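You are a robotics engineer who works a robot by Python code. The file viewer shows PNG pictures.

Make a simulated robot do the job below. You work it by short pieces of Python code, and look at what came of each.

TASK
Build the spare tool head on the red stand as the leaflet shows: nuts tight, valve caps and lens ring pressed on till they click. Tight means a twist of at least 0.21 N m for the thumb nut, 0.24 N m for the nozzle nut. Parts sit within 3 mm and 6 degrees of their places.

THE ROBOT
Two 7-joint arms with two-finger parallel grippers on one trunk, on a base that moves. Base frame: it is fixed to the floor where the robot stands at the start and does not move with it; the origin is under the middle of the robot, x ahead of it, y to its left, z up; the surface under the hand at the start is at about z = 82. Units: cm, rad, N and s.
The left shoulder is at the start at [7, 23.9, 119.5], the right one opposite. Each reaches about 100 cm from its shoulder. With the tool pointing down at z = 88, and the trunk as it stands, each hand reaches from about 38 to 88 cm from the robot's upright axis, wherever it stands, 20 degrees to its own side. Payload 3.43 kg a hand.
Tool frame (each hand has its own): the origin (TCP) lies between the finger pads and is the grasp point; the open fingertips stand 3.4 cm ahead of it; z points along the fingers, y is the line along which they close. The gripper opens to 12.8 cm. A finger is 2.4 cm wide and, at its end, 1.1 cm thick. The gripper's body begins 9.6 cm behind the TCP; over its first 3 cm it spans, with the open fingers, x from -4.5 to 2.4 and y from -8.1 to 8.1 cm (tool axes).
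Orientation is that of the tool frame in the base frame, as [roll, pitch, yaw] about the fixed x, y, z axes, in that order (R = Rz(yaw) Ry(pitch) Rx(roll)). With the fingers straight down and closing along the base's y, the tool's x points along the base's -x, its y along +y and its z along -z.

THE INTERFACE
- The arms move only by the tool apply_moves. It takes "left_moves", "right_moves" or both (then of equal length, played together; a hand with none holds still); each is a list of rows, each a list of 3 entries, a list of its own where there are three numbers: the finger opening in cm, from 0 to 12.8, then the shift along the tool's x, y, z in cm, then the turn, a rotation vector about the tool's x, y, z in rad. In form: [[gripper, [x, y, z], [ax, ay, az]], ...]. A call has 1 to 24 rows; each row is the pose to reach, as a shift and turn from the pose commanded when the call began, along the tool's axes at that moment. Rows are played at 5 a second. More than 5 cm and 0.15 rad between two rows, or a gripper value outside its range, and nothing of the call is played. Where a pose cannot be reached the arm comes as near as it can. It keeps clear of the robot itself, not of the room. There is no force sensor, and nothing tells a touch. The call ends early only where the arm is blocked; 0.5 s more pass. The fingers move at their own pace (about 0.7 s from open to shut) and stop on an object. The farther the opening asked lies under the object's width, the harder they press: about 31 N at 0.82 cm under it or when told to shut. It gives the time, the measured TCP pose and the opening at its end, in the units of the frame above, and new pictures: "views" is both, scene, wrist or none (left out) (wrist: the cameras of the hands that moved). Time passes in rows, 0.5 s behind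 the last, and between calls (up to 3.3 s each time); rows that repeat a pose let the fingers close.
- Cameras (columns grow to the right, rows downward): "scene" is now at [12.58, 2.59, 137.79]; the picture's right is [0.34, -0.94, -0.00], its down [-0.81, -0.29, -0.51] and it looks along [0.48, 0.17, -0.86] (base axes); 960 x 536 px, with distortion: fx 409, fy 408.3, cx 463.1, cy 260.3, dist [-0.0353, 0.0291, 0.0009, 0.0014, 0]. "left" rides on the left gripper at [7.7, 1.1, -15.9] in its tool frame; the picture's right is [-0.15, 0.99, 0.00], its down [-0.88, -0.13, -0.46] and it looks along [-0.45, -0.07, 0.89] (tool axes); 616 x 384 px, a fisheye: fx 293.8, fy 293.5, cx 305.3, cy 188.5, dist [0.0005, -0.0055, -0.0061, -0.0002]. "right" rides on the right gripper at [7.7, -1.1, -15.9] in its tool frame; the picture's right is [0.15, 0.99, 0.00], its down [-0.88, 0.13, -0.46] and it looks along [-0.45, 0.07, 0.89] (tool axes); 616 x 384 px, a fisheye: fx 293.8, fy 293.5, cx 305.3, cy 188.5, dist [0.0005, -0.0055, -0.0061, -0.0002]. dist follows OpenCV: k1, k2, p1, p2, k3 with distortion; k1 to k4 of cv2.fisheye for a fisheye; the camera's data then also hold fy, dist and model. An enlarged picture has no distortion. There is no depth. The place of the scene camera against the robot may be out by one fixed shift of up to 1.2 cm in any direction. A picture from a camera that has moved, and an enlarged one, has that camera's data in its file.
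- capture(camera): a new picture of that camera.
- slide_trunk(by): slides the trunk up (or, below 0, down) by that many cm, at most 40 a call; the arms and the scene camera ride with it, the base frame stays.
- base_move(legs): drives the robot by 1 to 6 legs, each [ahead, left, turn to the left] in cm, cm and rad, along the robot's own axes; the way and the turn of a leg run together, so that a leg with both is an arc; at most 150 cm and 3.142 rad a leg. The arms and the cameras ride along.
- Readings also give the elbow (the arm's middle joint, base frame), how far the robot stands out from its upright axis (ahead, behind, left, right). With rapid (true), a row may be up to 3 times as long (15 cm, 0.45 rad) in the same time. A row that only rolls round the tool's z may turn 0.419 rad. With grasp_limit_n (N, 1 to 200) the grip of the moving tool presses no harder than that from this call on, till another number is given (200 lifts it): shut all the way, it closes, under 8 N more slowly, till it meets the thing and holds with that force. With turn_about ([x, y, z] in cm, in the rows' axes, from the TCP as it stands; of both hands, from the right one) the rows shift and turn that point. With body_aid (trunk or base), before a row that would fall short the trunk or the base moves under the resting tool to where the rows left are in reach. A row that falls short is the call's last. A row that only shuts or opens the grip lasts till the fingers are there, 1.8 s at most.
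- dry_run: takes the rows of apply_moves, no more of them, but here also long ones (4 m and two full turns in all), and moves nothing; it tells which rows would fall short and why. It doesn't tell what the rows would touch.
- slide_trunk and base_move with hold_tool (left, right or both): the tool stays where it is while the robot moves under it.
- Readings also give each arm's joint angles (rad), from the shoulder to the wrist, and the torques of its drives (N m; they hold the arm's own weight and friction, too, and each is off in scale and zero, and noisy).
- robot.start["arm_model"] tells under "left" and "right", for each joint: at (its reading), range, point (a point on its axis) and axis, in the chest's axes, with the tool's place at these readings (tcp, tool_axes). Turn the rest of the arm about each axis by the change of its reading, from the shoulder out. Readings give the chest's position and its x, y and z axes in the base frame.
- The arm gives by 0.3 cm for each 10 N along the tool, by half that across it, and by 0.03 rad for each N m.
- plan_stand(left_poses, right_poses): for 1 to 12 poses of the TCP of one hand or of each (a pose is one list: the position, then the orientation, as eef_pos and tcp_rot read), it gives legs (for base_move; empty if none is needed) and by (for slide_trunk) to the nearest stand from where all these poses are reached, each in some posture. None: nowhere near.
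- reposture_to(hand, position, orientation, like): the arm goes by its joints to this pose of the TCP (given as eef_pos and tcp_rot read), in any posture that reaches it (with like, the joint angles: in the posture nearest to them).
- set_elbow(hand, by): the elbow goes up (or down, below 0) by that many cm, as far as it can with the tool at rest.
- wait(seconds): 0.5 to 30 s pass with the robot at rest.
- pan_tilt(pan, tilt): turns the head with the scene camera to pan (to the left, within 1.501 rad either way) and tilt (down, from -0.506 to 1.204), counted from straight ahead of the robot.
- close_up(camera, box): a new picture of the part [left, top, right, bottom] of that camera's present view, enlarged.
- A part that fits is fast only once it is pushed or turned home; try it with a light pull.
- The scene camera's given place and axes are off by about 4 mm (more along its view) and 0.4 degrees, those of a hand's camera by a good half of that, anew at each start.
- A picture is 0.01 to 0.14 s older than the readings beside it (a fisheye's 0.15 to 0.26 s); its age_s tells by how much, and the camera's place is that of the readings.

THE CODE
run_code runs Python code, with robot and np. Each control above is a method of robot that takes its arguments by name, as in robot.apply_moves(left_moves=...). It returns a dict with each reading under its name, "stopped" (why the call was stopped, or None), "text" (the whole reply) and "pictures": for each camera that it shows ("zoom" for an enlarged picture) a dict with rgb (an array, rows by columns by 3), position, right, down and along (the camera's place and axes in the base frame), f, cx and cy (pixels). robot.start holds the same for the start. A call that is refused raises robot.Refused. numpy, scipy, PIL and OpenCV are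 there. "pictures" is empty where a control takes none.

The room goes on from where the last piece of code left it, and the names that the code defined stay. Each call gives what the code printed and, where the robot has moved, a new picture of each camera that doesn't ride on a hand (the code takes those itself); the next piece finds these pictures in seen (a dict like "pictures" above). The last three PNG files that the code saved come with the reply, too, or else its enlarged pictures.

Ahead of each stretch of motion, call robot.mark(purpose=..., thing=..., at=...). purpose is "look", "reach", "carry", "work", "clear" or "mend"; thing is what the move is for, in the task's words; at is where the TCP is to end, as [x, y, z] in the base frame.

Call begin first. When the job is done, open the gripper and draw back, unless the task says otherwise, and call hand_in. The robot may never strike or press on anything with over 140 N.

Request:
begin()

```text
The code runs in /workdir/runs/start0.
time: 0.0
left_eef_pos: [45.47, 25.73, 108.47]
left_tcp_rot: [3.141, -0.002, -3.14]
left_width: 12.82
left_joint angles: [1.552, 0.908, -1.131, 2.238, -1.311, 1.908, -1.768]
left_joint torques: [17.42, 1.06, 9.2, -2.12, 0.16, -0.17, -0.13]
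left_elbow: [35.91, 55.98, 119.99]
right_eef_pos: [49.86, -15.3, 112.98]
right_tcp_rot: [3.141, -0.001, -3.141]
right_width: 12.8
right_joint angles: [1.686, 0.621, -1.211, 2.03, -1.288, 1.906, -1.669]
right_joint torques: [19.44, -1.31, 2.64, -2.14, 0.05, 0.15, -0.17]
right_elbow: [43.13, -46.49, 124.95]
trunk travel left (down, up): [-67.5, 26.5]
robot x, y, heading: [0.01, -0.21, 0.001]
stands out: [54.6, 29.9, 63.9, 54.2]
chest position: [0.47, 0.0, 119.46]
chest axes: [[1.0, 0.0, -0.0039], [0.0, 1.0, -0.0005], [0.0039, 0.0005, 1.0]]
head pan, tilt: [0.346, 1.028]
at 0 s; pictures: scene
```

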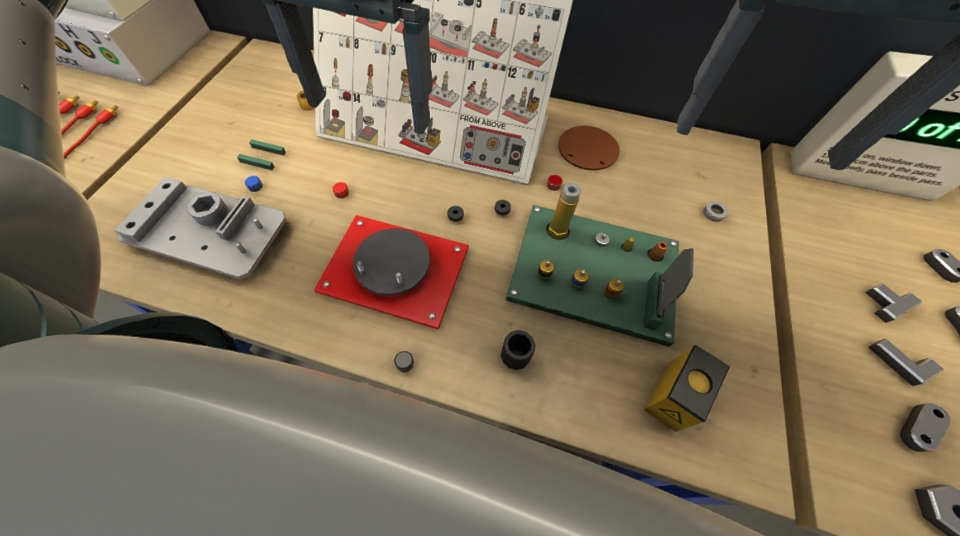

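```python
import numpy as np
from PIL import Image
print(robot.start.keys())
print(robot.start['arm_model'])
p=robot.start['pictures']['scene']
print({k:v for k,v in p.items() if k!='rgb'})
r=robot.close_up(camera='scene',box=[300,0,580,190])
print(r['text'])
print({k:v for k,v in r['pictures']['zoom'].items() if k!='rgb'}, r['pictures']['zoom']['rgb'].shape)
r=robot.capture(camera='left'); Image.fromarray(r['pictures']['left']['rgb']).save('l.png')
r=robot.capture(camera='right'); Image.fromarray(r['pictures']['right']['rgb']).save('r.png')
r=robot.close_up(camera='scene',box=[300,0,580,190]); Image.fromarray(r['pictures']['zoom']['rgb']).save('z.png')
```

```text
dict_keys(['stopped', 'text', 'time', 'left_eef_pos', 'left_tcp_rot', 'left_width', 'left_joint angles', 'left_joint torques', 'left_elbow', 'right_eef_pos', 'right_tcp_rot', 'right_width', 'right_joint angles', 'right_joint torques', 'right_elbow', 'trunk travel left (down, up)', 'robot x, y, heading', 'stands out', 'chest position', 'chest axes', 'head pan, tilt', 'pictures', 'arm_model'])
{'left': {'at': [1.55125, 0.90757, -1.13185, 2.23804, -1.31127, 1.90695, -1.76872], 'range': [[-1.15192, 2.96706], [-0.40143, 2.56563], [-2.56563, 2.56563], [0.03491, 2.51327], [-2.86234, 2.86234], [-2.00713, 2.00713], [-3.00197, 3.00197]], 'point': [[6.53, 16.27, 0.07], [6.53, 23.89, 0.07], [14.44, 34.02, -0.05], [35.25, 55.83, 1.03], [40.27, 46.75, 5.4], [44.5, 25.57, 12.97], [44.53, 25.57, 7.47]], 'axis': [[0.0, -1.0, -0.0005], [0.0156, -0.0005, 0.9999], [-0.6156, -0.788, 0.0092], [0.3207, -0.2612, -0.9104], [-0.1846, 0.9256, -0.3306], [0.9802, 0.1979, 0.0068], [-0.0068, -0.0006, 1.0]], 'slides': [False, False, False, False, False, False, False], 'tcp': [44.66, 25.58, -10.63], 'tool_axes': [[-1.0, -0.0012, -0.0068], [-0.0012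, 1.0, 0.0006], [0.0068, 0.0006, -1.0]]}, 'right': {'at': [1.68529, 0.62116, -1.21073, 2.02929, -1.28858, 1.90538, -1.66888], 'range': [[-1.15192, 2.96706], [-0.40143, 2.56563], [-2.56563, 2.56563], [0.03491, 2.51327], [-2.86234, 2.86234], [-2.00713, 2.00713], [-3.00197, 3.00197]], 'point': [[6.53, -16.38, 0.05], [6.53, -24.0, 0.05], [16.91, -31.48, 1.28], [42.75, -46.45, 5.51], [46.81, -36.93, 9.94], [48.88, -15.42, 17.47], [48.92, -15.42, 11.97]], 'axis': [[0.0, -1.0, -0.0005], [0.1181, 0.0005, -0.993], [0.8075, -0.5821, 0.0958], [-0.3142, -0.2869, 0.9049], [0.0903, 0.9399, 0.3294], [-0.9952, 0.098, -0.0067], [0.0068, 0.0004, -1.0]], 'slides': [False, False, False, False, False, False, False], 'tcp': [49.04, -15.41, -6.13], 'tool_axes': [[-1.0, 0.0001, -0.0068], [0.0001, 1.0, 0.0004], [0.0068, 0.0004, -1.0]]}}
{'position': array([ 12.58,   2.59, 137.79]), 'right': array([ 3.384e-01, -9.410e-01, -9.000e-04]), 'down': array([-0.8074, -0.2899, -0.5139]), 'along': array([ 0.4833,  0.1746, -0.8579]), 'f': 409.0, 'cx': 463.1, 'cy': 260.3, 'fy': 408.3, 'dist': array([-0.0353,  0.0291,  0.0009,  0.0014,  0.    ]), 'model': 'radial', 'age_s': 0.098}
2.77 times; it has an f, cx and cy of its own
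{'position': array([ 12.58,   2.59, 137.79]), 'right': array([ 3.384e-01, -9.410e-01, -9.000e-04]), 'down': array([-0.8074, -0.2899, -0.5139]), 'along': array([ 0.4833,  0.1746, -0.8579]), 'f': 1134.4, 'cx': 546.1, 'cy': 733.1, 'age_s': 0.098} (538, 960, 3)
at 0 s; pictures: l.png, r.png, z.png
```

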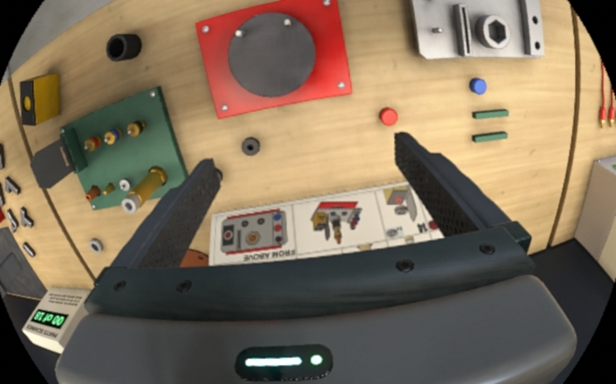

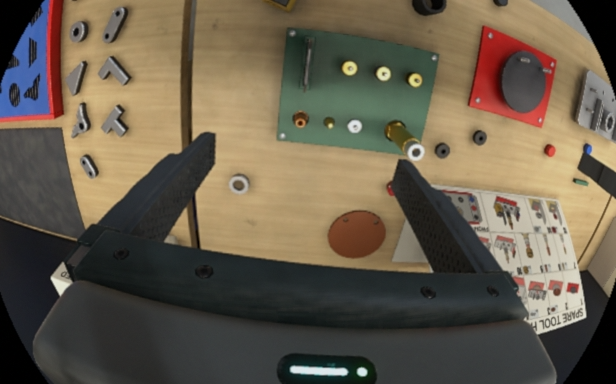

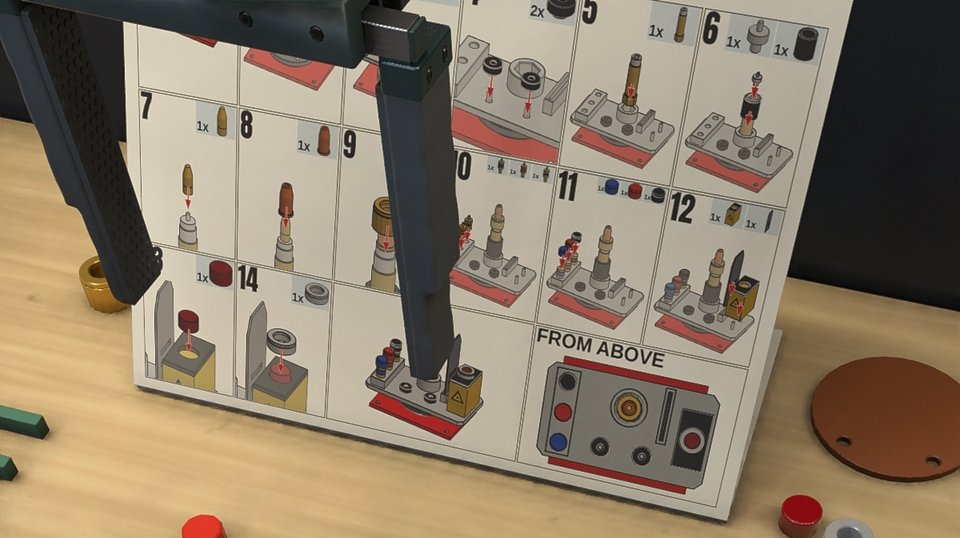

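```python
def zoom(cam,box,fn=None,rot=False):
    r=robot.close_up(camera=cam,box=[int(b) for b in box]); p=r['pictures']['zoom']
    if fn:
        im=Image.fromarray(p['rgb'])
        if rot: im=im.rotate(180)
        im.save(fn)
    return p
zoom('right',[430,170,600,340],'a.png',True)
zoom('scene',[100,80,380,290],'b.png')
zoom('scene',[480,160,760,440],'c.png')
```

```text
at 0 s; pictures: a.png, b.png, c.png
```

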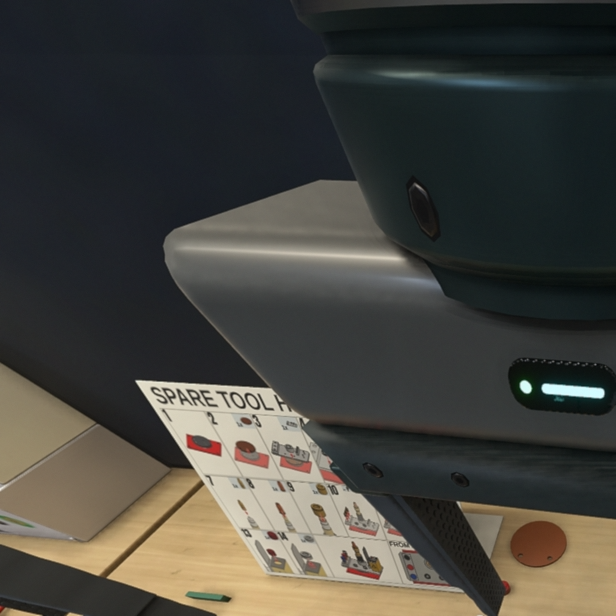

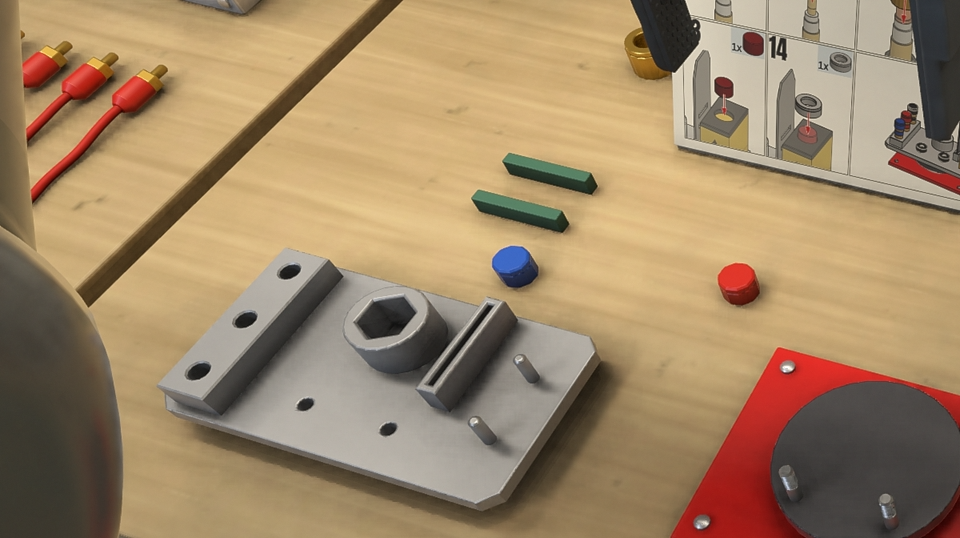

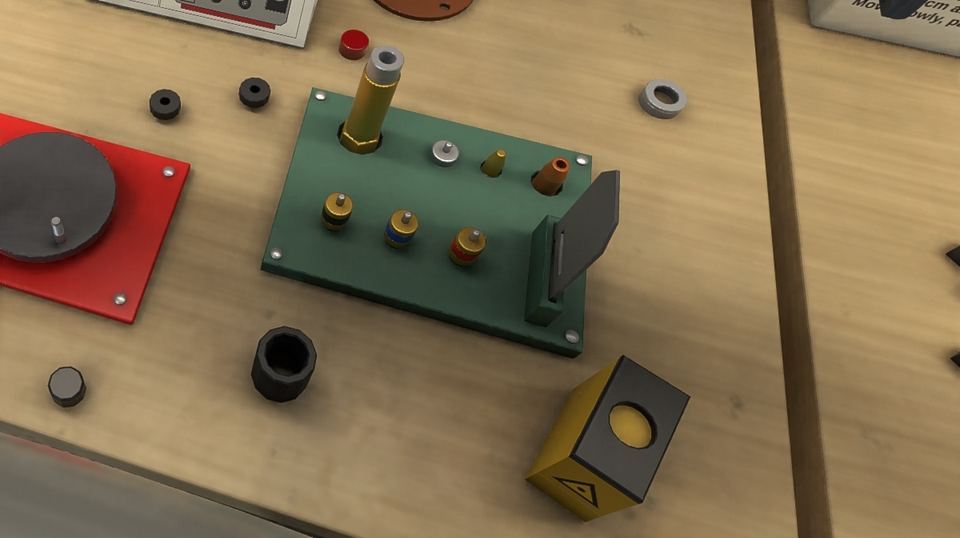

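```python
zoom('right',[510,260,600,330],'a.png',True)
zoom('right',[490,200,590,290],'b.png',True)
zoom('scene',[440,100,560,190],'c.png')
```

```text
at 0 s; pictures: a.png, b.png, c.png
```

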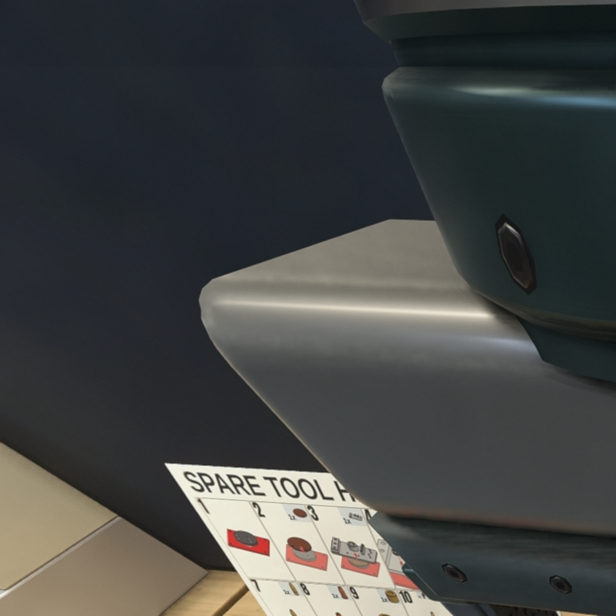

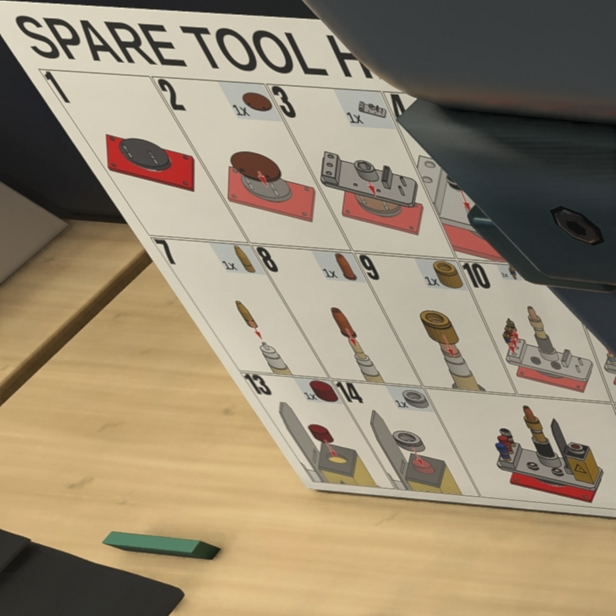

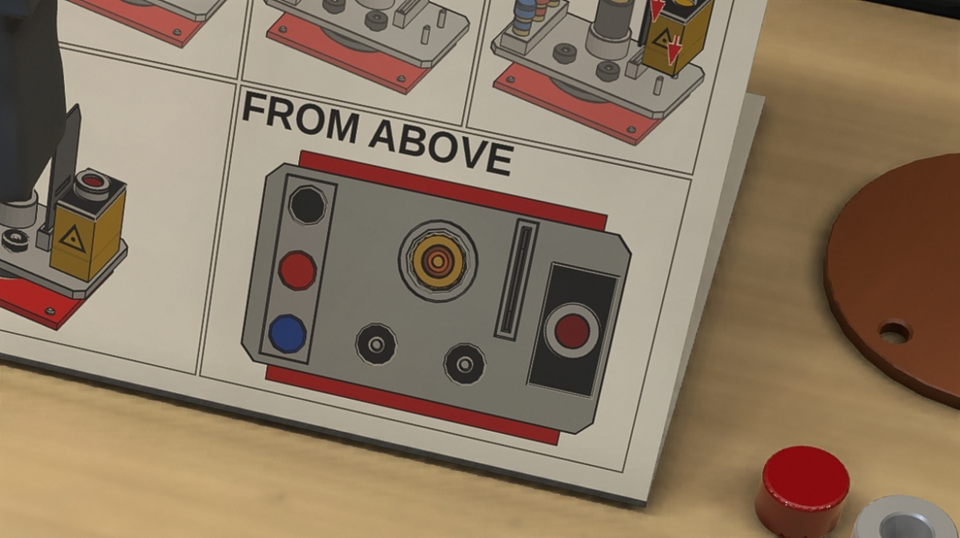

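```python
import cv2
from scipy.spatial.transform import Rotation as Rot
np.set_printoptions(precision=3,suppress=True,linewidth=150)
def ray(p,u,v):
    fx=p['f']; fy=p.get('fy',fx)
    K=np.array([[fx,0,p['cx']],[0,fy,p['cy']],[0,0,1.]])
    pt=np.array([[[u,v]]],float)
    if 'dist' in p and p.get('dist') is not None:
        if p.get('model')=='radial': x,y=cv2.undistortPoints(pt,K,np.array(p['dist'],float))[0,0]
        else: x,y=cv2.fisheye.undistortPoints(pt,K,np.array(p['dist'],float))[0,0]
    else: x,y=(u-p['cx'])/fx,(v-p['cy'])/fy
    d=np.array(p['right'])*x+np.array(p['down'])*y+np.array(p['along'])
    return np.array(p['position'],float),d/np.linalg.norm(d)
def onz(p,u,v,z):
    o,d=ray(p,u,v); return o+d*(z-o[2])/d[2]
def proj(p,X):
    X=np.atleast_2d(np.array(X,float))-np.array(p['position'])
    c=np.stack([X@np.array(p['right']),X@np.array(p['down']),X@np.array(p['along'])],1)
    fx=p['f']; fy=p.get('fy',fx)
    K=np.array([[fx,0,p['cx']],[0,fy,p['cy']],[0,0,1.]])
    if 'dist' in p and p.get('dist') is not None:
        if p.get('model')=='radial': return cv2.projectPoints(c,np.zeros(3),np.zeros(3),K,np.array(p['dist'],float))[0][:,0]
        return cv2.fisheye.projectPoints(c[:,None],np.zeros(3),np.zeros(3),K,np.array(p['dist'],float))[0][:,0]
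    return np.stack([c[:,0]/c[:,2]*fx+p['cx'],c[:,1]/c[:,2]*fy+p['cy']],1)
def tri(obs):
    A=np.zeros((3,3));b=np.zeros(3);rs=[]
    for p,u,v in obs:
        o,d=ray(p,u,v); M=np.eye(3)-np.outer(d,d); A+=M;b+=M@o; rs.append((o,M))
    X=np.linalg.solve(A,b)
    return X,[round(float(np.linalg.norm(M@(X-o))),3) for o,M in rs]
S0=robot.start['pictures']['scene']
L0=robot.capture(camera='left')['pictures']['left']; R0=robot.capture(camera='right')['pictures']['right']
print({k:v for k,v in L0.items() if k!='rgb'})
for n,(u,v) in dict(gasket=(589,147),stand=(391,260),plate=(203,229),nut1=(455,214),nut2=(502,208),torch=(559,232),sleeve=(517,352),laser=(685,400),ring=(715,212),lens=(554,184),redcap=(340,191),bluecap=(253,185),blkcap=(403,363),nozznut=(305,103),leafL=(316,137),leafR=(528,184)).items():
    print(n,onz(S0,u,v,82))
print(tri([(S0,455,211),(L0,250,146),(R0,479,138)]))
print(tri([(S0,340,188),(L0,388,116),(R0,550,151)]))
print(tri([(S0,715,209),(L0,96,246),(R0,239,185)]))
```

```text
{'position': array([ 37.9 ,  26.73, 124.32]), 'right': array([ 0.145,  0.989, -0.   ]), 'down': array([ 0.882, -0.129,  0.454]), 'along': array([ 0.449, -0.066, -0.891]), 'f': 293.8, 'cx': 305.3, 'cy': 188.5, 'fy': 293.5, 'dist': array([ 0.001, -0.005, -0.006, -0.   ]), 'model': 'fisheye', 'age_s': 0.222}
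gasket [76.048 -0.171 82.   ]
stand [40.181 24.78  82.   ]
plate [34.991 57.422 82.   ]
nut1 [52.228 18.371 82.   ]
nut2 [56.18  11.199 82.   ]
torch [54.559  0.816 82.   ]
sleeve [32.429  1.748 82.   ]
laser [ 33.598 -21.069  82.   ]
ring [ 67.864 -23.617  82.   ]
lens [64.576  4.01  82.   ]
redcap [50.166 39.465 82.   ]
bluecap [46.146 55.134 82.   ]
blkcap [25.565 16.167 82.   ]
nozznut [69.046 58.192 82.   ]
leafL [60.844 50.689 82.   ]
leafR [62.986  8.403 82.   ]
(array([50.371, 16.994, 84.29 ]), [1.046, 0.339, 0.807])
(array([48.498, 37.237, 84.424]), [0.842, 0.277, 0.604])
(array([ 66.108, -23.661,  83.806]), [1.103, 0.391, 0.908])
at 0 s; pictures: none, as the robot has not moved
```

```python
def curpic(cam):
    return robot.capture(camera=cam)['pictures'][cam]
def look(cam,X,half=None,fn=None,base=None,rot=False):
    p=base if base is not None else curpic(cam)
    u,v=proj(p,X)[0]
    H,W=p['rgb'].shape[:2]
    if cam=='scene':
        hw=half or 80; hh=hw*536/960
    else:
        hw=half or 40; hh=hw
    u=min(max(u,hw),W-hw); v=min(max(v,hh),H-hh)
    return zoom(cam,[round(u-hw),round(v-hh),round(u+hw),round(v+hh)],fn,rot)
Zs_stand=look('scene',[40,24.5,84],fn='a.png',half=90)
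Zs_rack=look('scene',[45,-5,86],fn='b.png',half=135)
Zs_plate=look('scene',[34,55,84],fn='c.png',half=95)
print(Zs_stand['f'],Zs_stand['rgb'].shape)
```

```text
2166.5 (538, 960, 3)
at 0 s; pictures: a.png, b.png, c.png
```

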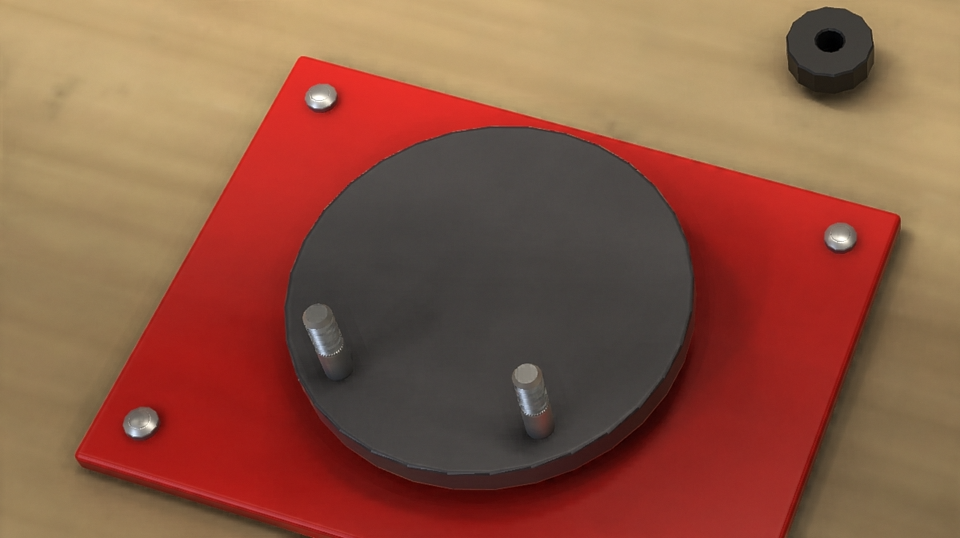

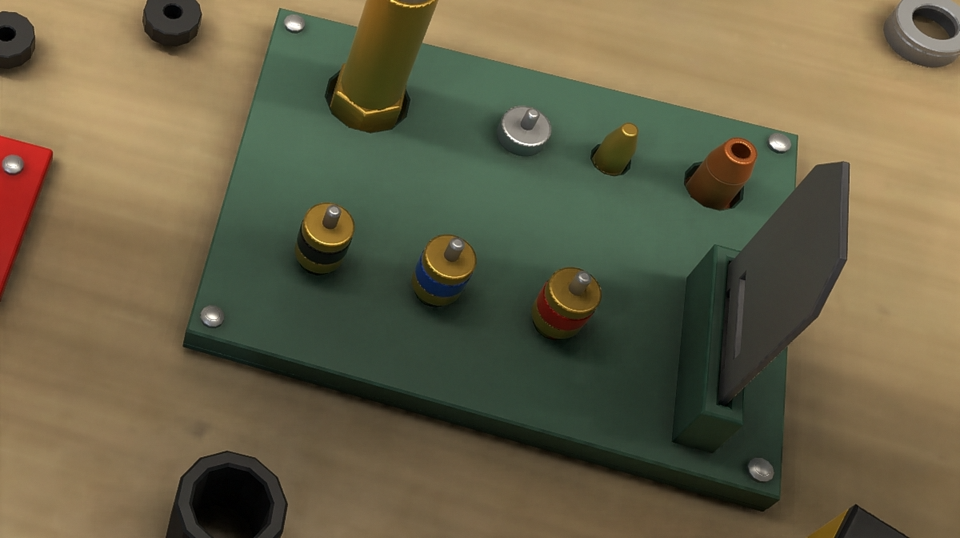

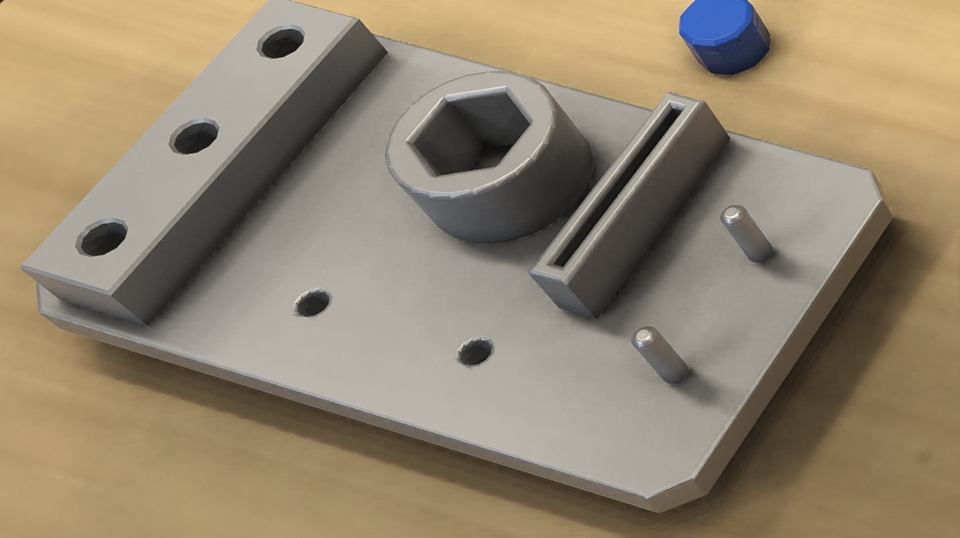

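```python
Zl_stand=look('left',[39,23.5,84],fn='a.png',half=85,base=L0)
Zr_stand=look('right',[39,23.5,84],fn='b.png',half=55,base=R0)
Zr_rack=look('right',[44,-6,85],fn='c.png',half=88,base=R0)
for z in (Zl_stand,Zr_stand,Zr_rack): print({k:v for k,v in z.items() if k!='rgb'},z['rgb'].shape)
```

```text
{'position': array([ 37.9 ,  26.73, 124.32]), 'right': array([ 0.145,  0.989, -0.   ]), 'down': array([ 0.882, -0.129,  0.454]), 'along': array([ 0.449, -0.066, -0.891]), 'f': 842.0, 'cx': 391.1, 'cy': 668.9, 'age_s': 0.222} (616, 616, 3)
{'position': array([ 42.18, -16.4 , 128.86]), 'right': array([-0.147,  0.989, -0.   ]), 'down': array([0.881, 0.131, 0.455]), 'along': array([ 0.45 ,  0.066, -0.891]), 'f': 605.0, 'cx': -377.7, 'cy': 635.2, 'age_s': 0.245} (616, 616, 3)
{'position': array([ 42.18, -16.4 , 128.86]), 'right': array([-0.147,  0.989, -0.   ]), 'down': array([0.881, 0.131, 0.455]), 'along': array([ 0.45 ,  0.066, -0.891]), 'f': 758.7, 'cx': 70.9, 'cy': 648.3, 'age_s': 0.245} (616, 616, 3)
at 0 s; pictures: a.png, b.png, c.png
```

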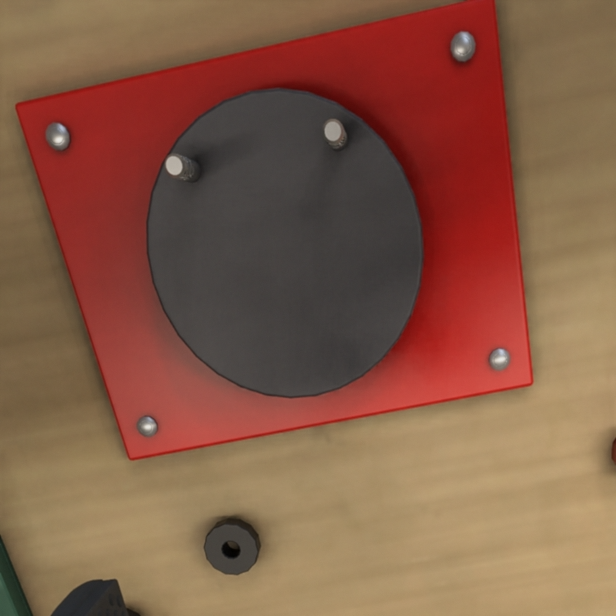

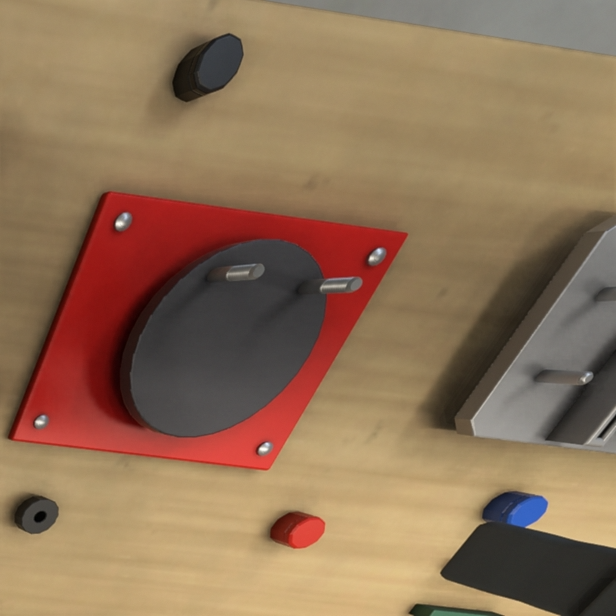

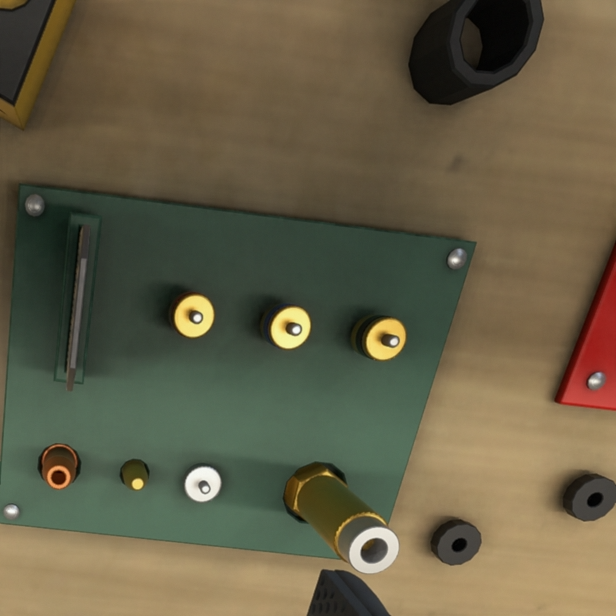

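```python
from scipy.optimize import least_squares
OBS=[]  # (cam, pic, name, u, v)
def addobs(cam,p,d):
    q={k:v for k,v in p.items() if k!='rgb'}
    for n,(u,v) in d.items(): OBS.append((cam,q,n,u,v))
addobs('scene',Zs_stand,dict(sFL=(321,96),sFR=(841,236),sNL=(141,422),studL=(318,315),studR=(527,374),nut1=(829,40)))
addobs('left',Zl_stand,dict(sNR=(58,135),sNL=(463,46),sFR=(147,426),sFL=(500,358),studR=(175,165),studL=(333,131),nut1=(232,549)))
addobs('right',Zr_stand,dict(sNR=(123,221),sNL=(377,256),sFR=(41,422),sFL=(265,448),studR=(257,271),studL=(355,284),nut1=(40,516)))
addobs('scene',Zs_rack,dict(rFL=(294,22),rFR=(780,142),rNL=(212,315),rNR=(761,469),vK=(334,211),vB=(457,243),vR=(585,277),hold=(533,113),elec=(629,130),nozz=(741,150),nut2=(173,11),sFR=(12,163)))
addobs('right',Zr_rack,dict(rNR=(35,205),rNL=(457,258),rFR=(12,511),vR=(197,318),vB=(295,329),vK=(393,341),nozz=(59,478),elec=(137,484),hold=(206,489),nut2=(459,545),nut1=(595,499),sFR=(596,381),torch=(374,550)))
for n in sorted(set(o[2] for o in OBS)):
    a=[(o[1],o[3],o[4]) for o in OBS if o[2]==n and o[0]!='scene']
    b=[(o[1],o[3],o[4]) for o in OBS if o[2]==n]
    if len(set(o[0] for o in OBS if o[2]==n and o[0]!='scene'))>1: print(n,'hands',*tri(a))
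    if len(b)>1: print(n,'all',*tri(b))
AM=robot.start['arm_model']
def fk(h,q,chest=None):
    m=AM[h]; R=np.eye(3); t=np.zeros(3)
    for i in range(7):
        a=np.array(m['axis'][i]); a=a/np.linalg.norm(a); p=np.array(m['point'][i])
        Ri=Rot.from_rotvec(a*(q[i]-m['at'][i])).as_matrix()
        t=t+R@(p-Ri@p); R=R@Ri
    P=R@np.array(m['tcp'])+t; A=R@np.array(m['tool_axes']).T
    cp,ca=chest if chest is not None else (robot.start['chest position'],robot.start['chest axes'])
    C=np.array(ca).T
    return C@P+np.array(cp),C@A
print(fk('left',robot.start['left_joint angles']))
print(fk('right',robot.start['right_joint angles']))
help(robot.dry_run); help(robot.apply_moves); print([m for m in dir(robot) if not m.startswith('_')])
```

```text
elec all [ 53.273 -10.382  86.178] [0.784, 0.784]
hold all [53.07  -6.369 85.772] [0.749, 0.749]
nozz all [ 53.401 -14.835  86.801] [0.781, 0.781]
nut1 hands [50.271 16.81  83.901] [0.143, 0.077, 0.067]
nut1 all [50.356 17.016 84.228] [0.924, 0.122, 0.426, 0.407]
nut2 all [54.664 10.443 83.831] [0.657, 0.657]
rFR all [ 56.471 -17.286  84.266] [0.809, 0.809]
rNL all [39.506  4.076 84.609] [0.772, 0.772]
rNR all [ 40.373 -17.844  84.779] [0.83, 0.83]
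sFL hands [43.242 30.944 83.526] [0.135, 0.135]
sFL all [43.33  30.993 84.212] [0.693, 0.111, 0.599]
sFR hands [43.876 14.093 83.404] [0.133, 0.068, 0.065]
sFR all [44.066 14.44  83.967] [0.723, 0.213, 0.668, 0.777, 0.665]
sNL hands [31.368 30.509 83.561] [0.186, 0.186]
sNL all [31.62  30.518 84.32 ] [0.673, 0.083, 0.646]
sNR hands [31.935 13.677 83.391] [0.15, 0.15]
sNR all [31.935 13.677 83.391] [0.15, 0.15]
studL hands [33.966 25.148 88.472] [0.16, 0.16]
studL all [34.178 25.241 89.124] [0.642, 0.052, 0.617]
studR hands [34.173 19.22  88.391] [0.145, 0.145]
studR all [34.408 19.411 89.048] [0.691, 0.043, 0.66]
vB all [43.957 -4.292 88.186] [0.802, 0.802]
vK all [43.752  0.674 88.177] [0.748, 0.748]
vR all [44.155 -9.254 88.262] [0.775, 0.775]
(array([ 45.093,  25.609, 108.696]), array([[-1.   , -0.002,  0.004],
       [-0.002,  1.   ,  0.001],
       [-0.004,  0.001, -1.   ]]))
(array([ 49.457, -15.421, 113.162]), array([[-1.   , -0.001,  0.003],
       [-0.001,  1.   , -0.001],
       [-0.003, -0.001, -1.   ]]))
Help on function call in module __main__:

call(**given)

Help on function call in module __main__:

call(**given)

['Refused', 'start']
at 0 s; pictures: none, as the robot has not moved
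```

```python
def Rdown(yaw=0.):
    # fingers down; yaw=0: closing along base y, camera on the robot's side
    return Rot.from_euler('z',yaw).as_matrix()@np.diag([-1.,1,-1])
def rpy(R): return Rot.from_matrix(R).as_euler('xyz').tolist()
def pose(p,yaw=0.): return list(map(float,p))+rpy(Rdown(yaw))
tests=dict(gasket=('r',[74,-1,86]),stand=('r',[37,22,90]),standhi=('r',[40,22,110]),sleeve=('r',[31.5,1.5,88]),laser=('r',[33,-20,92]),ring=('r',[66,-24,86]),blk=('l',[25,15.5,86]),blkr=('r',[25,15.5,86]),nn=('l',[67,56,86]),plate=('l',[34,55,88]),standl=('l',[37,22,90]),standlh=('l',[37,22,110]),rackl=('l',[44,-9,89]))
for n,(h,p) in tests.items():
    try:
        r=robot.plan_stand(**{('left_poses' if h=='l' else 'right_poses'):[pose(p)]})
        print(n,r['text'])
    except robot.Refused as e: print(n,'ref',e)
r=robot.plan_stand(left_poses=[pose(p) for h,p in tests.values() if h=='l'],right_poses=[pose(p) for h,p in tests.values() if h=='r']); print(r)
```

```text
gasket legs: [[7.5, 7.5, 0.0]]
by: -10.0
stand legs: []
by: 0.0
standhi legs: [[7.5, 0.0, 0.0]]
by: 0.0
sleeve legs: []
by: 0.0
laser legs: [[-7.5, 0.0, 0.0]]
by: 0.0
ring legs: []
by: 0.0
blk legs: []
by: 20.0
blkr legs: []
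by: 0.0
nn legs: [[7.5, 7.5, 0.0]]
by: 0.0
plate legs: []
by: 0.0
standl legs: []
by: 10.0
standlh legs: []
by: 0.0
rackl legs: []
by: 0.0
{'stopped': None, 'text': 'legs: [[0.0, 15.0, 0.0]]\nby: 10.0', 'legs': [[0.0, 15.0, 0.0]], 'by': 10.0, 'pictures': {}}
at 0 s; pictures: scene
```

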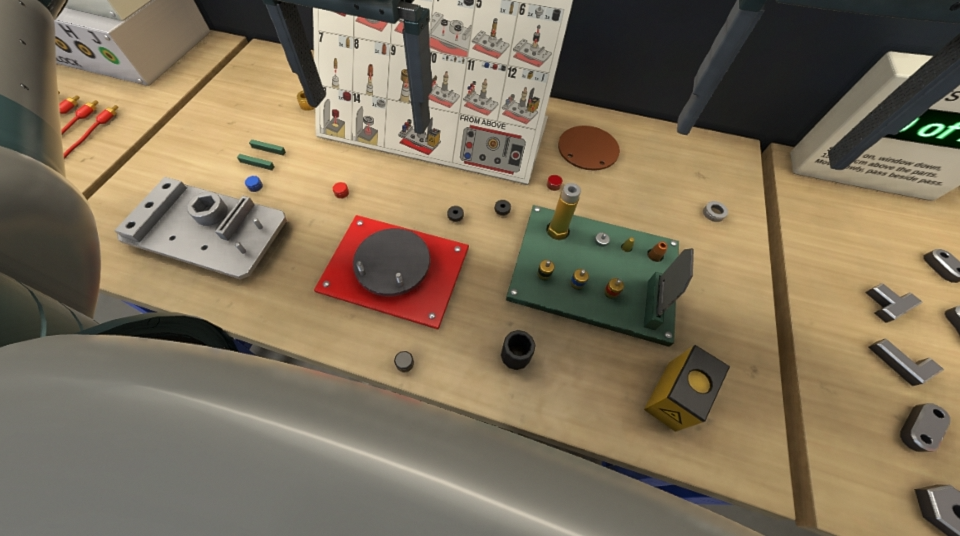

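```python
ST={'last':robot.start}
def meas(h,r=None):
    r=r or ST['last']
    return np.array(r[h+'_eef_pos'],float),Rot.from_euler('xyz',r[h+'_tcp_rot']).as_matrix()
CMD={h:meas(h) for h in('left','right')}
GRIP={'left':12.8,'right':12.8}
def row(h,P,R,g,base=None):
    P0,R0_=base or CMD[h]
    return [float(g),[float(x) for x in R0_.T@(np.array(P)-P0)],[float(x) for x in Rot.from_matrix(R0_.T@R).as_rotvec()]]
def dry(h,poses):
    rows=[row(h,P,R,5) for P,R in poses]
    try: return robot.dry_run(**{h+'_moves':rows})['text']
    except robot.Refused as e: return 'REF '+str(e)
for n,(h,p) in tests.items():
    h={'l':'left','r':'right'}[h]
    hi=[p[0],p[1],max(p[2],105)]
    print(n,h,dry(h,[(hi,Rdown()),(p,Rdown())]))
```

```text
gasket right every row is in reach
stand right right hand would fall short: row 1, 2 (row 1: the arm would meet the other arm; short by 1.1 cm and 0.0 rad; another posture of the arm reaches the last pose; with body_aid the robot looks for a place from which the rows are in reach)
standhi right right hand would fall short: row 1, 2 (row 1: the arm would meet the other arm; short by 3.3 cm and 0.0 rad; no clear posture reaches the last pose from here; it does with the base 10.0 cm ahead and 0.0 to the left; it does with the tool turned by [0.262, 0.0, 0.0] rad about the base axes; with body_aid the robot looks for a place from which the rows are in reach)
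sleeve right every row is in reach
laser right right hand would fall short: row 1, 2 (row 1: joint 4 at its end (1 is at the shoulder); short by 3.4 cm and 0.0 rad; the last pose is in reach with the trunk moved by 15.0 cm; with body_aid the robot looks for a place from which the rows are in reach)
ring right every row is in reach
blk left left hand would fall short: row 1, 2 (row 1: joint 4 at its end (1 is at the shoulder); short by 12.5 cm and 0.0 rad; the last pose is in reach with the trunk moved by 15.0 cm; with body_aid the robot looks for a place from which the rows are in reach)
blkr right every row is in reach
nn left every row is in reach
plate left every row is in reach
standl left left hand would fall short: row 2 (row 2: joint 4 at its end (1 is at the shoulder); short by 13.2 cm and 0.0 rad; the last pose is in reach with the trunk moved by 5.0 cm; with body_aid the robot looks for a place from which the rows are in reach)
standlh left every row is in reach
rackl left left hand would fall short: row 1, 2 (row 1: the arm would meet the other arm; short by 3.1 cm and 0.0 rad; another posture of the arm reaches the last pose; with body_aid the robot looks for a place from which the rows are in reach)
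at 0 s; pictures: scene
```

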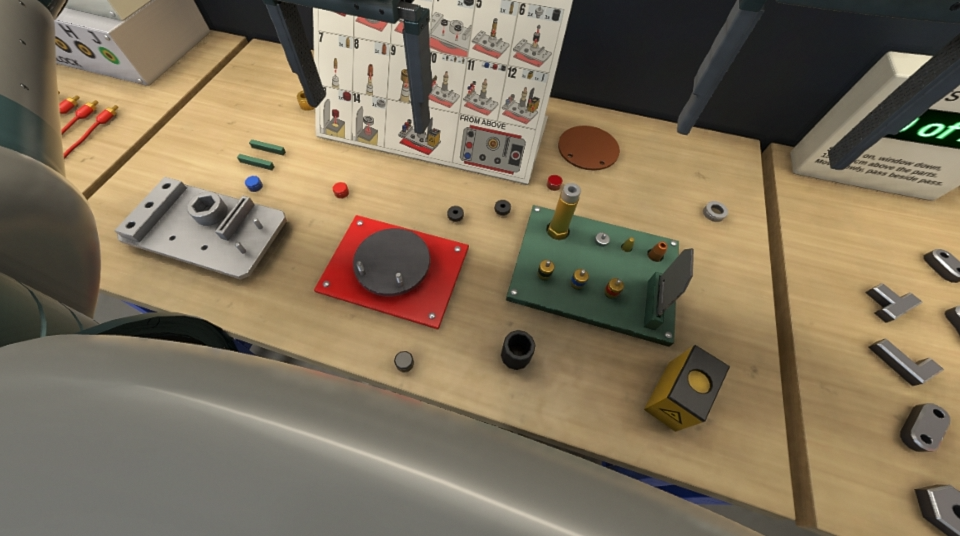

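```python
def wristdist(q4):
    q=list(AM['left']['at']); q[3]=q4
    P,A=fk('left',q,([0,0,0],np.eye(3))); W=P-A[:,2]*23.6
    return np.linalg.norm(W-np.array(AM['left']['point'][1]))
for q4 in (0.035,0.2,0.4,0.6,0.8,1.0,2.3,2.4,2.513): print(q4,round(wristdist(q4),1))
T=dict(gasket=('r',[74,-1,86]),stand=('r',[34,22,90]),standhi=('r',[39,22,110]),sleeve=('r',[31.5,1.5,88]),sleevehi=('r',[34,5,104]),laser=('r',[33,-20,91]),laserhi=('r',[35,-15,102]),ring=('r',[66,-24,86]),blk=('r',[25,15.5,86]),nn=('l',[67,56,86]),plate=('l',[34,55,88]),standl=('l',[39,22,92]),standlh=('l',[39,22,108]),capl=('l',[33,30,95]),rack=('r',[44,-9,89]),rackhi=('r',[44,-9,102]))
for (bx,by,bz) in [(0,0,0),(0,0,15),(0,0,20),(-4,10,0),(-4,10,10),(-4,5,10),(-5,0,5),(-3,15,10),(0,15,10),(0,15,15)]:
    out=[]
    for n,(h,p) in T.items():
        S=np.array([7+bx,(23.9 if h=='l' else -23.9)+by,119.5+bz]); W=np.array(p)+[0,0,23.6]
        out.append(f"{n}:{np.linalg.norm(W-S):.0f}")
    print((bx,by,bz),' '.join(out))
```

```text
0.035 76.6
0.2 76.8
0.4 76.3
0.6 75.1
0.8 73.1
1.0 70.4
2.3 38.1
2.4 34.9
2.513 31.1
(0, 0, 0) gasket:71 stand:54 standhi:58 sleeve:36 sleevehi:40 laser:27 laserhi:30 ring:60 blk:44 nn:69 plate:42 standl:32 standlh:34 capl:27 rack:40 rackhi:40
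(0, 0, 15) gasket:75 stand:57 standhi:56 sleeve:42 sleevehi:40 laser:33 laserhi:31 ring:64 blk:50 nn:72 plate:47 standl:37 standlh:32 capl:31 rack:46 rackhi:41
(0, 0, 20) gasket:77 stand:59 standhi:56 sleeve:45 sleevehi:41 laser:36 laserhi:33 ring:66 blk:53 nn:74 plate:50 standl:40 standlh:33 capl:34 rack:48 rackhi:42
(-4, 10, 0) gasket:73 stand:48 standhi:53 sleeve:33 sleevehi:37 laser:31 laserhi:33 ring:65 blk:38 nn:68 plate:38 standl:38 standlh:40 capl:30 rack:42 rackhi:42
(-4, 10, 10) gasket:75 stand:50 standhi:51 sleeve:37 sleevehi:36 laser:34 laserhi:32 ring:67 blk:42 nn:71 plate:42 standl:40 standlh:38 capl:32 rack:45 rackhi:41
(-4, 5, 10) gasket:76 stand:54 standhi:55 sleeve:39 sleevehi:39 laser:34 laserhi:32 ring:66 blk:45 nn:72 plate:44 standl:39 standlh:37 capl:32 rack:45 rackhi:42
(-5, 0, 5) gasket:77 stand:57 standhi:60 sleeve:41 sleevehi:43 laser:33 laserhi:34 ring:66 blk:48 nn:74 plate:46 standl:38 standlh:38 capl:32 rack:46 rackhi:45
(-3, 15, 10) gasket:73 stand:46 standhi:47 sleeve:34 sleevehi:33 laser:34 laserhi:32 ring:67 blk:38 nn:68 plate:38 standl:41 standlh:39 capl:32 rack:43 rackhi:40
(0, 15, 10) gasket:70 stand:44 standhi:45 sleeve:32 sleevehi:30 laser:32 laserhi:29 ring:64 blk:36 nn:65 plate:36 standl:39 standlh:36 capl:30 rack:41 rackhi:37
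(0, 15, 15) gasket:72 stand:46 standhi:44 sleeve:35 sleevehi:31 laser:35 laserhi:30 ring:66 blk:39 nn:67 plate:39 standl:41 standlh:36 capl:32 rack:43 rackhi:38
at 0 s; pictures: none, as the robot has not moved
```

```python
CAL={c:np.zeros(6) for c in('scene','left','right')}  # shift (camera axes), rot (camera axes)
def camaxes(p): 
    C=np.stack([p['right'],p['down'],p['along']],1).astype(float); U,_,Vt=np.linalg.svd(C); return U@Vt
def corr(cam,p,c=None):
    c=CAL[cam] if c is None else c
    C=camaxes(p); q=dict(p)
    q['position']=np.array(p['position'],float)+C@c[:3]
    C2=C@Rot.from_rotvec(c[3:]).as_matrix()
    q['right'],q['down'],q['along']=C2[:,0],C2[:,1],C2[:,2]
    return q
def BA(verbose=True):
    names=sorted(set(o[2] for o in OBS)); 
    names=[n for n in names if len(set(tuple(np.round(o[1]['position'],0)) for o in OBS if o[2]==n))>1]
    X0=np.array([tri([(corr(o[0],o[1]),o[3],o[4]) for o in OBS if o[2]==n])[0] for n in names])
    ob=[o for o in OBS if o[2] in names]
    cams=['scene','left','right']
    sig={'scene':np.array([.8,.8,.9,.007,.007,.007]),'left':np.array([.2,.2,.25,.004,.004,.004]),'right':np.array([.2,.2,.25,.004,.004,.004])}
    def res(x):
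        cal={c:x[6*i:6*i+6] for i,c in enumerate(cams)}; X=x[18:].reshape(-1,3); r=[]
        for cam,p,n,u,v in ob:
            o,d=ray(corr(cam,p,cal[cam]),u,v); w=X[names.index(n)]-o
            r+=list((w-d*(w@d))/0.04)
        for c in cams: r+=list(cal[c]/sig[c])
        return np.array(r)
    s=least_squares(res,np.concatenate([np.concatenate([CAL[c] for c in cams]),X0.ravel()]),loss='soft_l1')
    for i,c in enumerate(cams): CAL[c]=s.x[6*i:6*i+6]
    PT=dict(zip(names,s.x[18:].reshape(-1,3)))
    rr=np.linalg.norm(res(s.x)[:-18].reshape(-1,3),axis=1)*0.04
    if verbose:
        for c in cams: print(c,CAL[c][:3],CAL[c][3:]*1000)
        for n in names: print(n,PT[n],[round(r,2) for r,o in zip(rr,ob) if o[2]==n])
    return PT
PT=BA()
Zl_plate=look('left',[34,52,85],fn='a.png',half=70,base=L0)
Zs_gask=look('scene',[74,0,83],fn='b.png',half=80)
Zr_gask=look('right',[73,0,83],fn='c.png',half=50,base=R0)
```

```text
scene [ 0.499  0.907 -0.78 ] [-3.697  3.957 -0.207]
left [-0.011  0.019 -0.096] [ 0.98   1.383 -0.981]
right [0.044 0.017 0.15 ] [-1.534 -1.924  1.282]
elec [ 52.961 -11.04   86.086] [np.float64(0.01), np.float64(0.01)]
hold [52.755 -7.028 85.709] [np.float64(0.01), np.float64(0.01)]
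nozz [ 53.108 -15.503  86.647] [np.float64(0.01), np.float64(0.01)]
nut1 [50.429 16.808 83.736] [np.float64(0.0), np.float64(0.01), np.float64(0.02), np.float64(0.01)]
nut2 [54.407  9.778 83.713] [np.float64(0.02), np.float64(0.02)]
rFR [ 56.182 -17.973  84.097] [np.float64(0.0), np.float64(0.0)]
rNL [39.281  3.536 84.156] [np.float64(0.01), np.float64(0.01)]
rNR [ 40.09  -18.575  84.171] [np.float64(0.0), np.float64(0.0)]
sFL [43.362 31.032 83.267] [np.float64(0.02), np.float64(0.01), np.float64(0.01)]
sFR [44.015 14.086 83.27 ] [np.float64(0.02), np.float64(0.02), np.float64(0.01), np.float64(0.05), np.float64(0.01)]
sNL [31.418 30.585 83.335] [np.float64(0.02), np.float64(0.02), np.float64(0.01)]
sNR [32.015 13.662 83.302] [np.float64(0.0), np.float64(0.0)]
studL [34.032 25.168 88.288] [np.float64(0.02), np.float64(0.01), np.float64(0.02)]
studR [34.257 19.205 88.279] [np.float64(0.01), np.float64(0.01), np.float64(0.0)]
vB [43.709 -4.907 87.907] [np.float64(0.03), np.float64(0.03)]
vK [43.522  0.076 87.896] [np.float64(0.0), np.float64(0.0)]
vR [43.896 -9.888 87.952] [np.float64(0.02), np.float64(0.02)]
at 0 s; pictures: a.png, b.png, c.png
```

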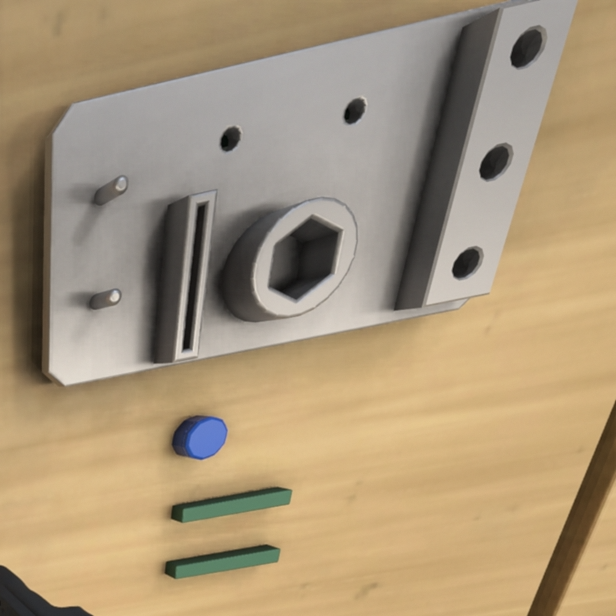

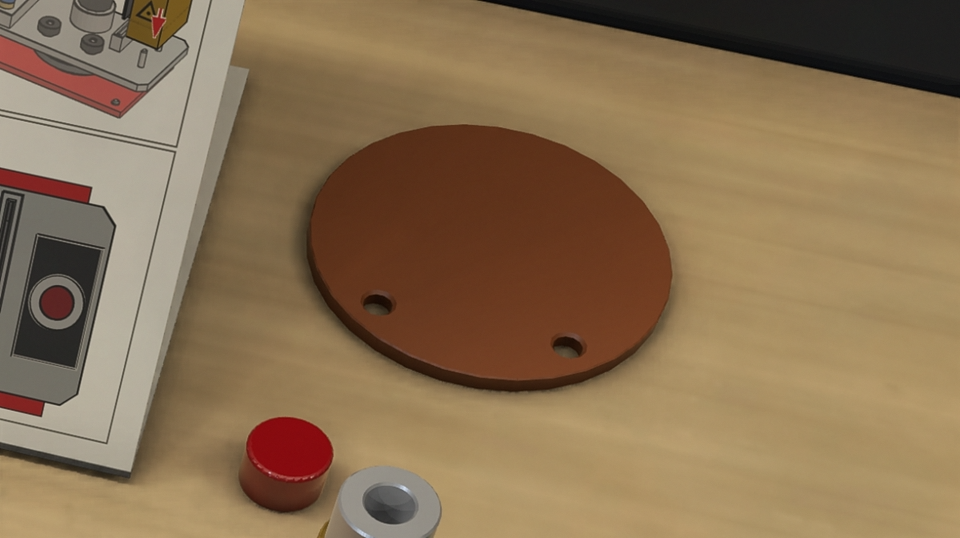

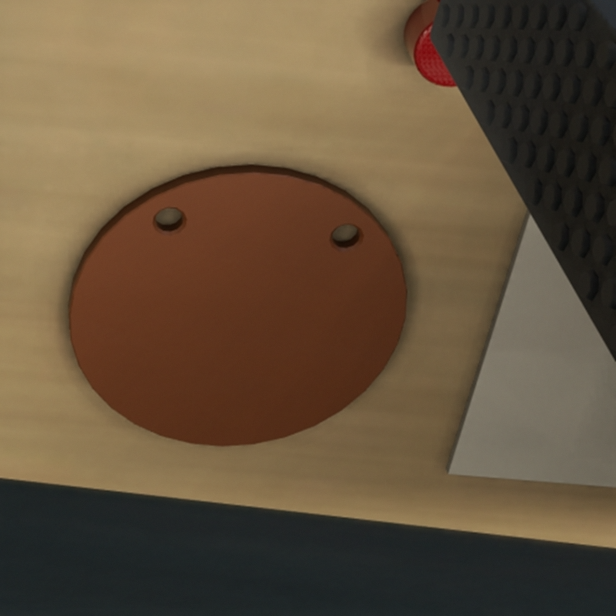

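```python
addobs('scene',Zs_plate,dict(p0vF=(281,42),p0vM=(194,136),p0vN=(102,237),p0hL=(312,302),p0hR=(475,351),p0pF=(734,213),p0pN=(644,336),p0c1=(648,497),p0c2=(695,479),p0c3=(883,199),p0c4=(871,171)))
addobs('left',Zl_plate,dict(p0vN=(528,46),p0vM=(496,161),p0vF=(467,262),p0hR=(231,138),p0hL=(355,110),p0pN=(121,184),p0pF=(114,296),p0c1=(72,104),p0c2=(52,135),p0c3=(49,372),p0c4=(65,385)))
addobs('scene',Zs_gask,dict(g0L=(378,302),g0R=(569,345),leafback=(249,69),torch=(390,503)))
addobs('right',Zr_gask,dict(g0R=(169,219),g0L=(346,236),leafback=(449,473)))
PT=BA(False)
for n in PT:
    if n[:2] in('p0','g0','le','to'): print(n,PT[n])
def C(cam,p): return corr(cam,p)
sg=C('scene',Zs_gask)
z=PT['g0L'][2]
print([onz(sg,u,v,z) for u,v in[(310,230),(470,124),(671,270),(520,379)]])
print('leaf corner',onz(sg,130,474,82.3),'wall',onz(sg,490,2,82.3),onz(sg,958,97,82.3))
print('leaf top left', tri([(C('right',R0),586,317),(C('scene',S0),316,0)]))
zz=zoom('right',[490,200,590,290])
print(ray(C('right',zz),0,2))
print('edge',onz(C('scene',S0),570,0,100),onz(C('scene',S0),570,0,105))
```

```text
g0L [70.875  1.537 82.692]
g0R [71.058 -4.471 82.718]
leafback [80.564  8.009 82.383]
p0c1 [27.524 42.875 84.696]
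p0c2 [28.559 42.001 84.578]
p0c3 [39.523 42.446 84.577]
p0c4 [40.365 43.423 84.61 ]
p0hL [29.828 56.964 84.794]
p0hR [30.049 50.999 84.764]
p0pF [36.273 44.76  86.882]
p0pN [31.487 44.645 86.841]
p0vF [37.378 63.269 86.484]
p0vM [33.192 63.097 86.54 ]
p0vN [28.998 62.897 86.581]
torch [52.505 -0.068 93.848]
[array([73.31 ,  4.292, 82.692]), array([80.018,  0.373, 82.692]), array([75.47 , -6.98 , 82.692]), array([69.151, -3.283, 82.692])]
leaf corner [61.67   7.124 82.3  ] wall [86.897  0.891 82.3  ] [ 87.468 -14.99   82.3  ]
leaf top left (array([ 72.031,  48.381, 105.894]), [3.641, 3.641])
(array([ 42.245, -16.344, 128.723]), array([ 0.186,  0.618, -0.764]))
edge [ 90.026   9.558 100.   ] [ 79.683   8.525 105.   ]
at 0 s; pictures: 056_zoom.png
```

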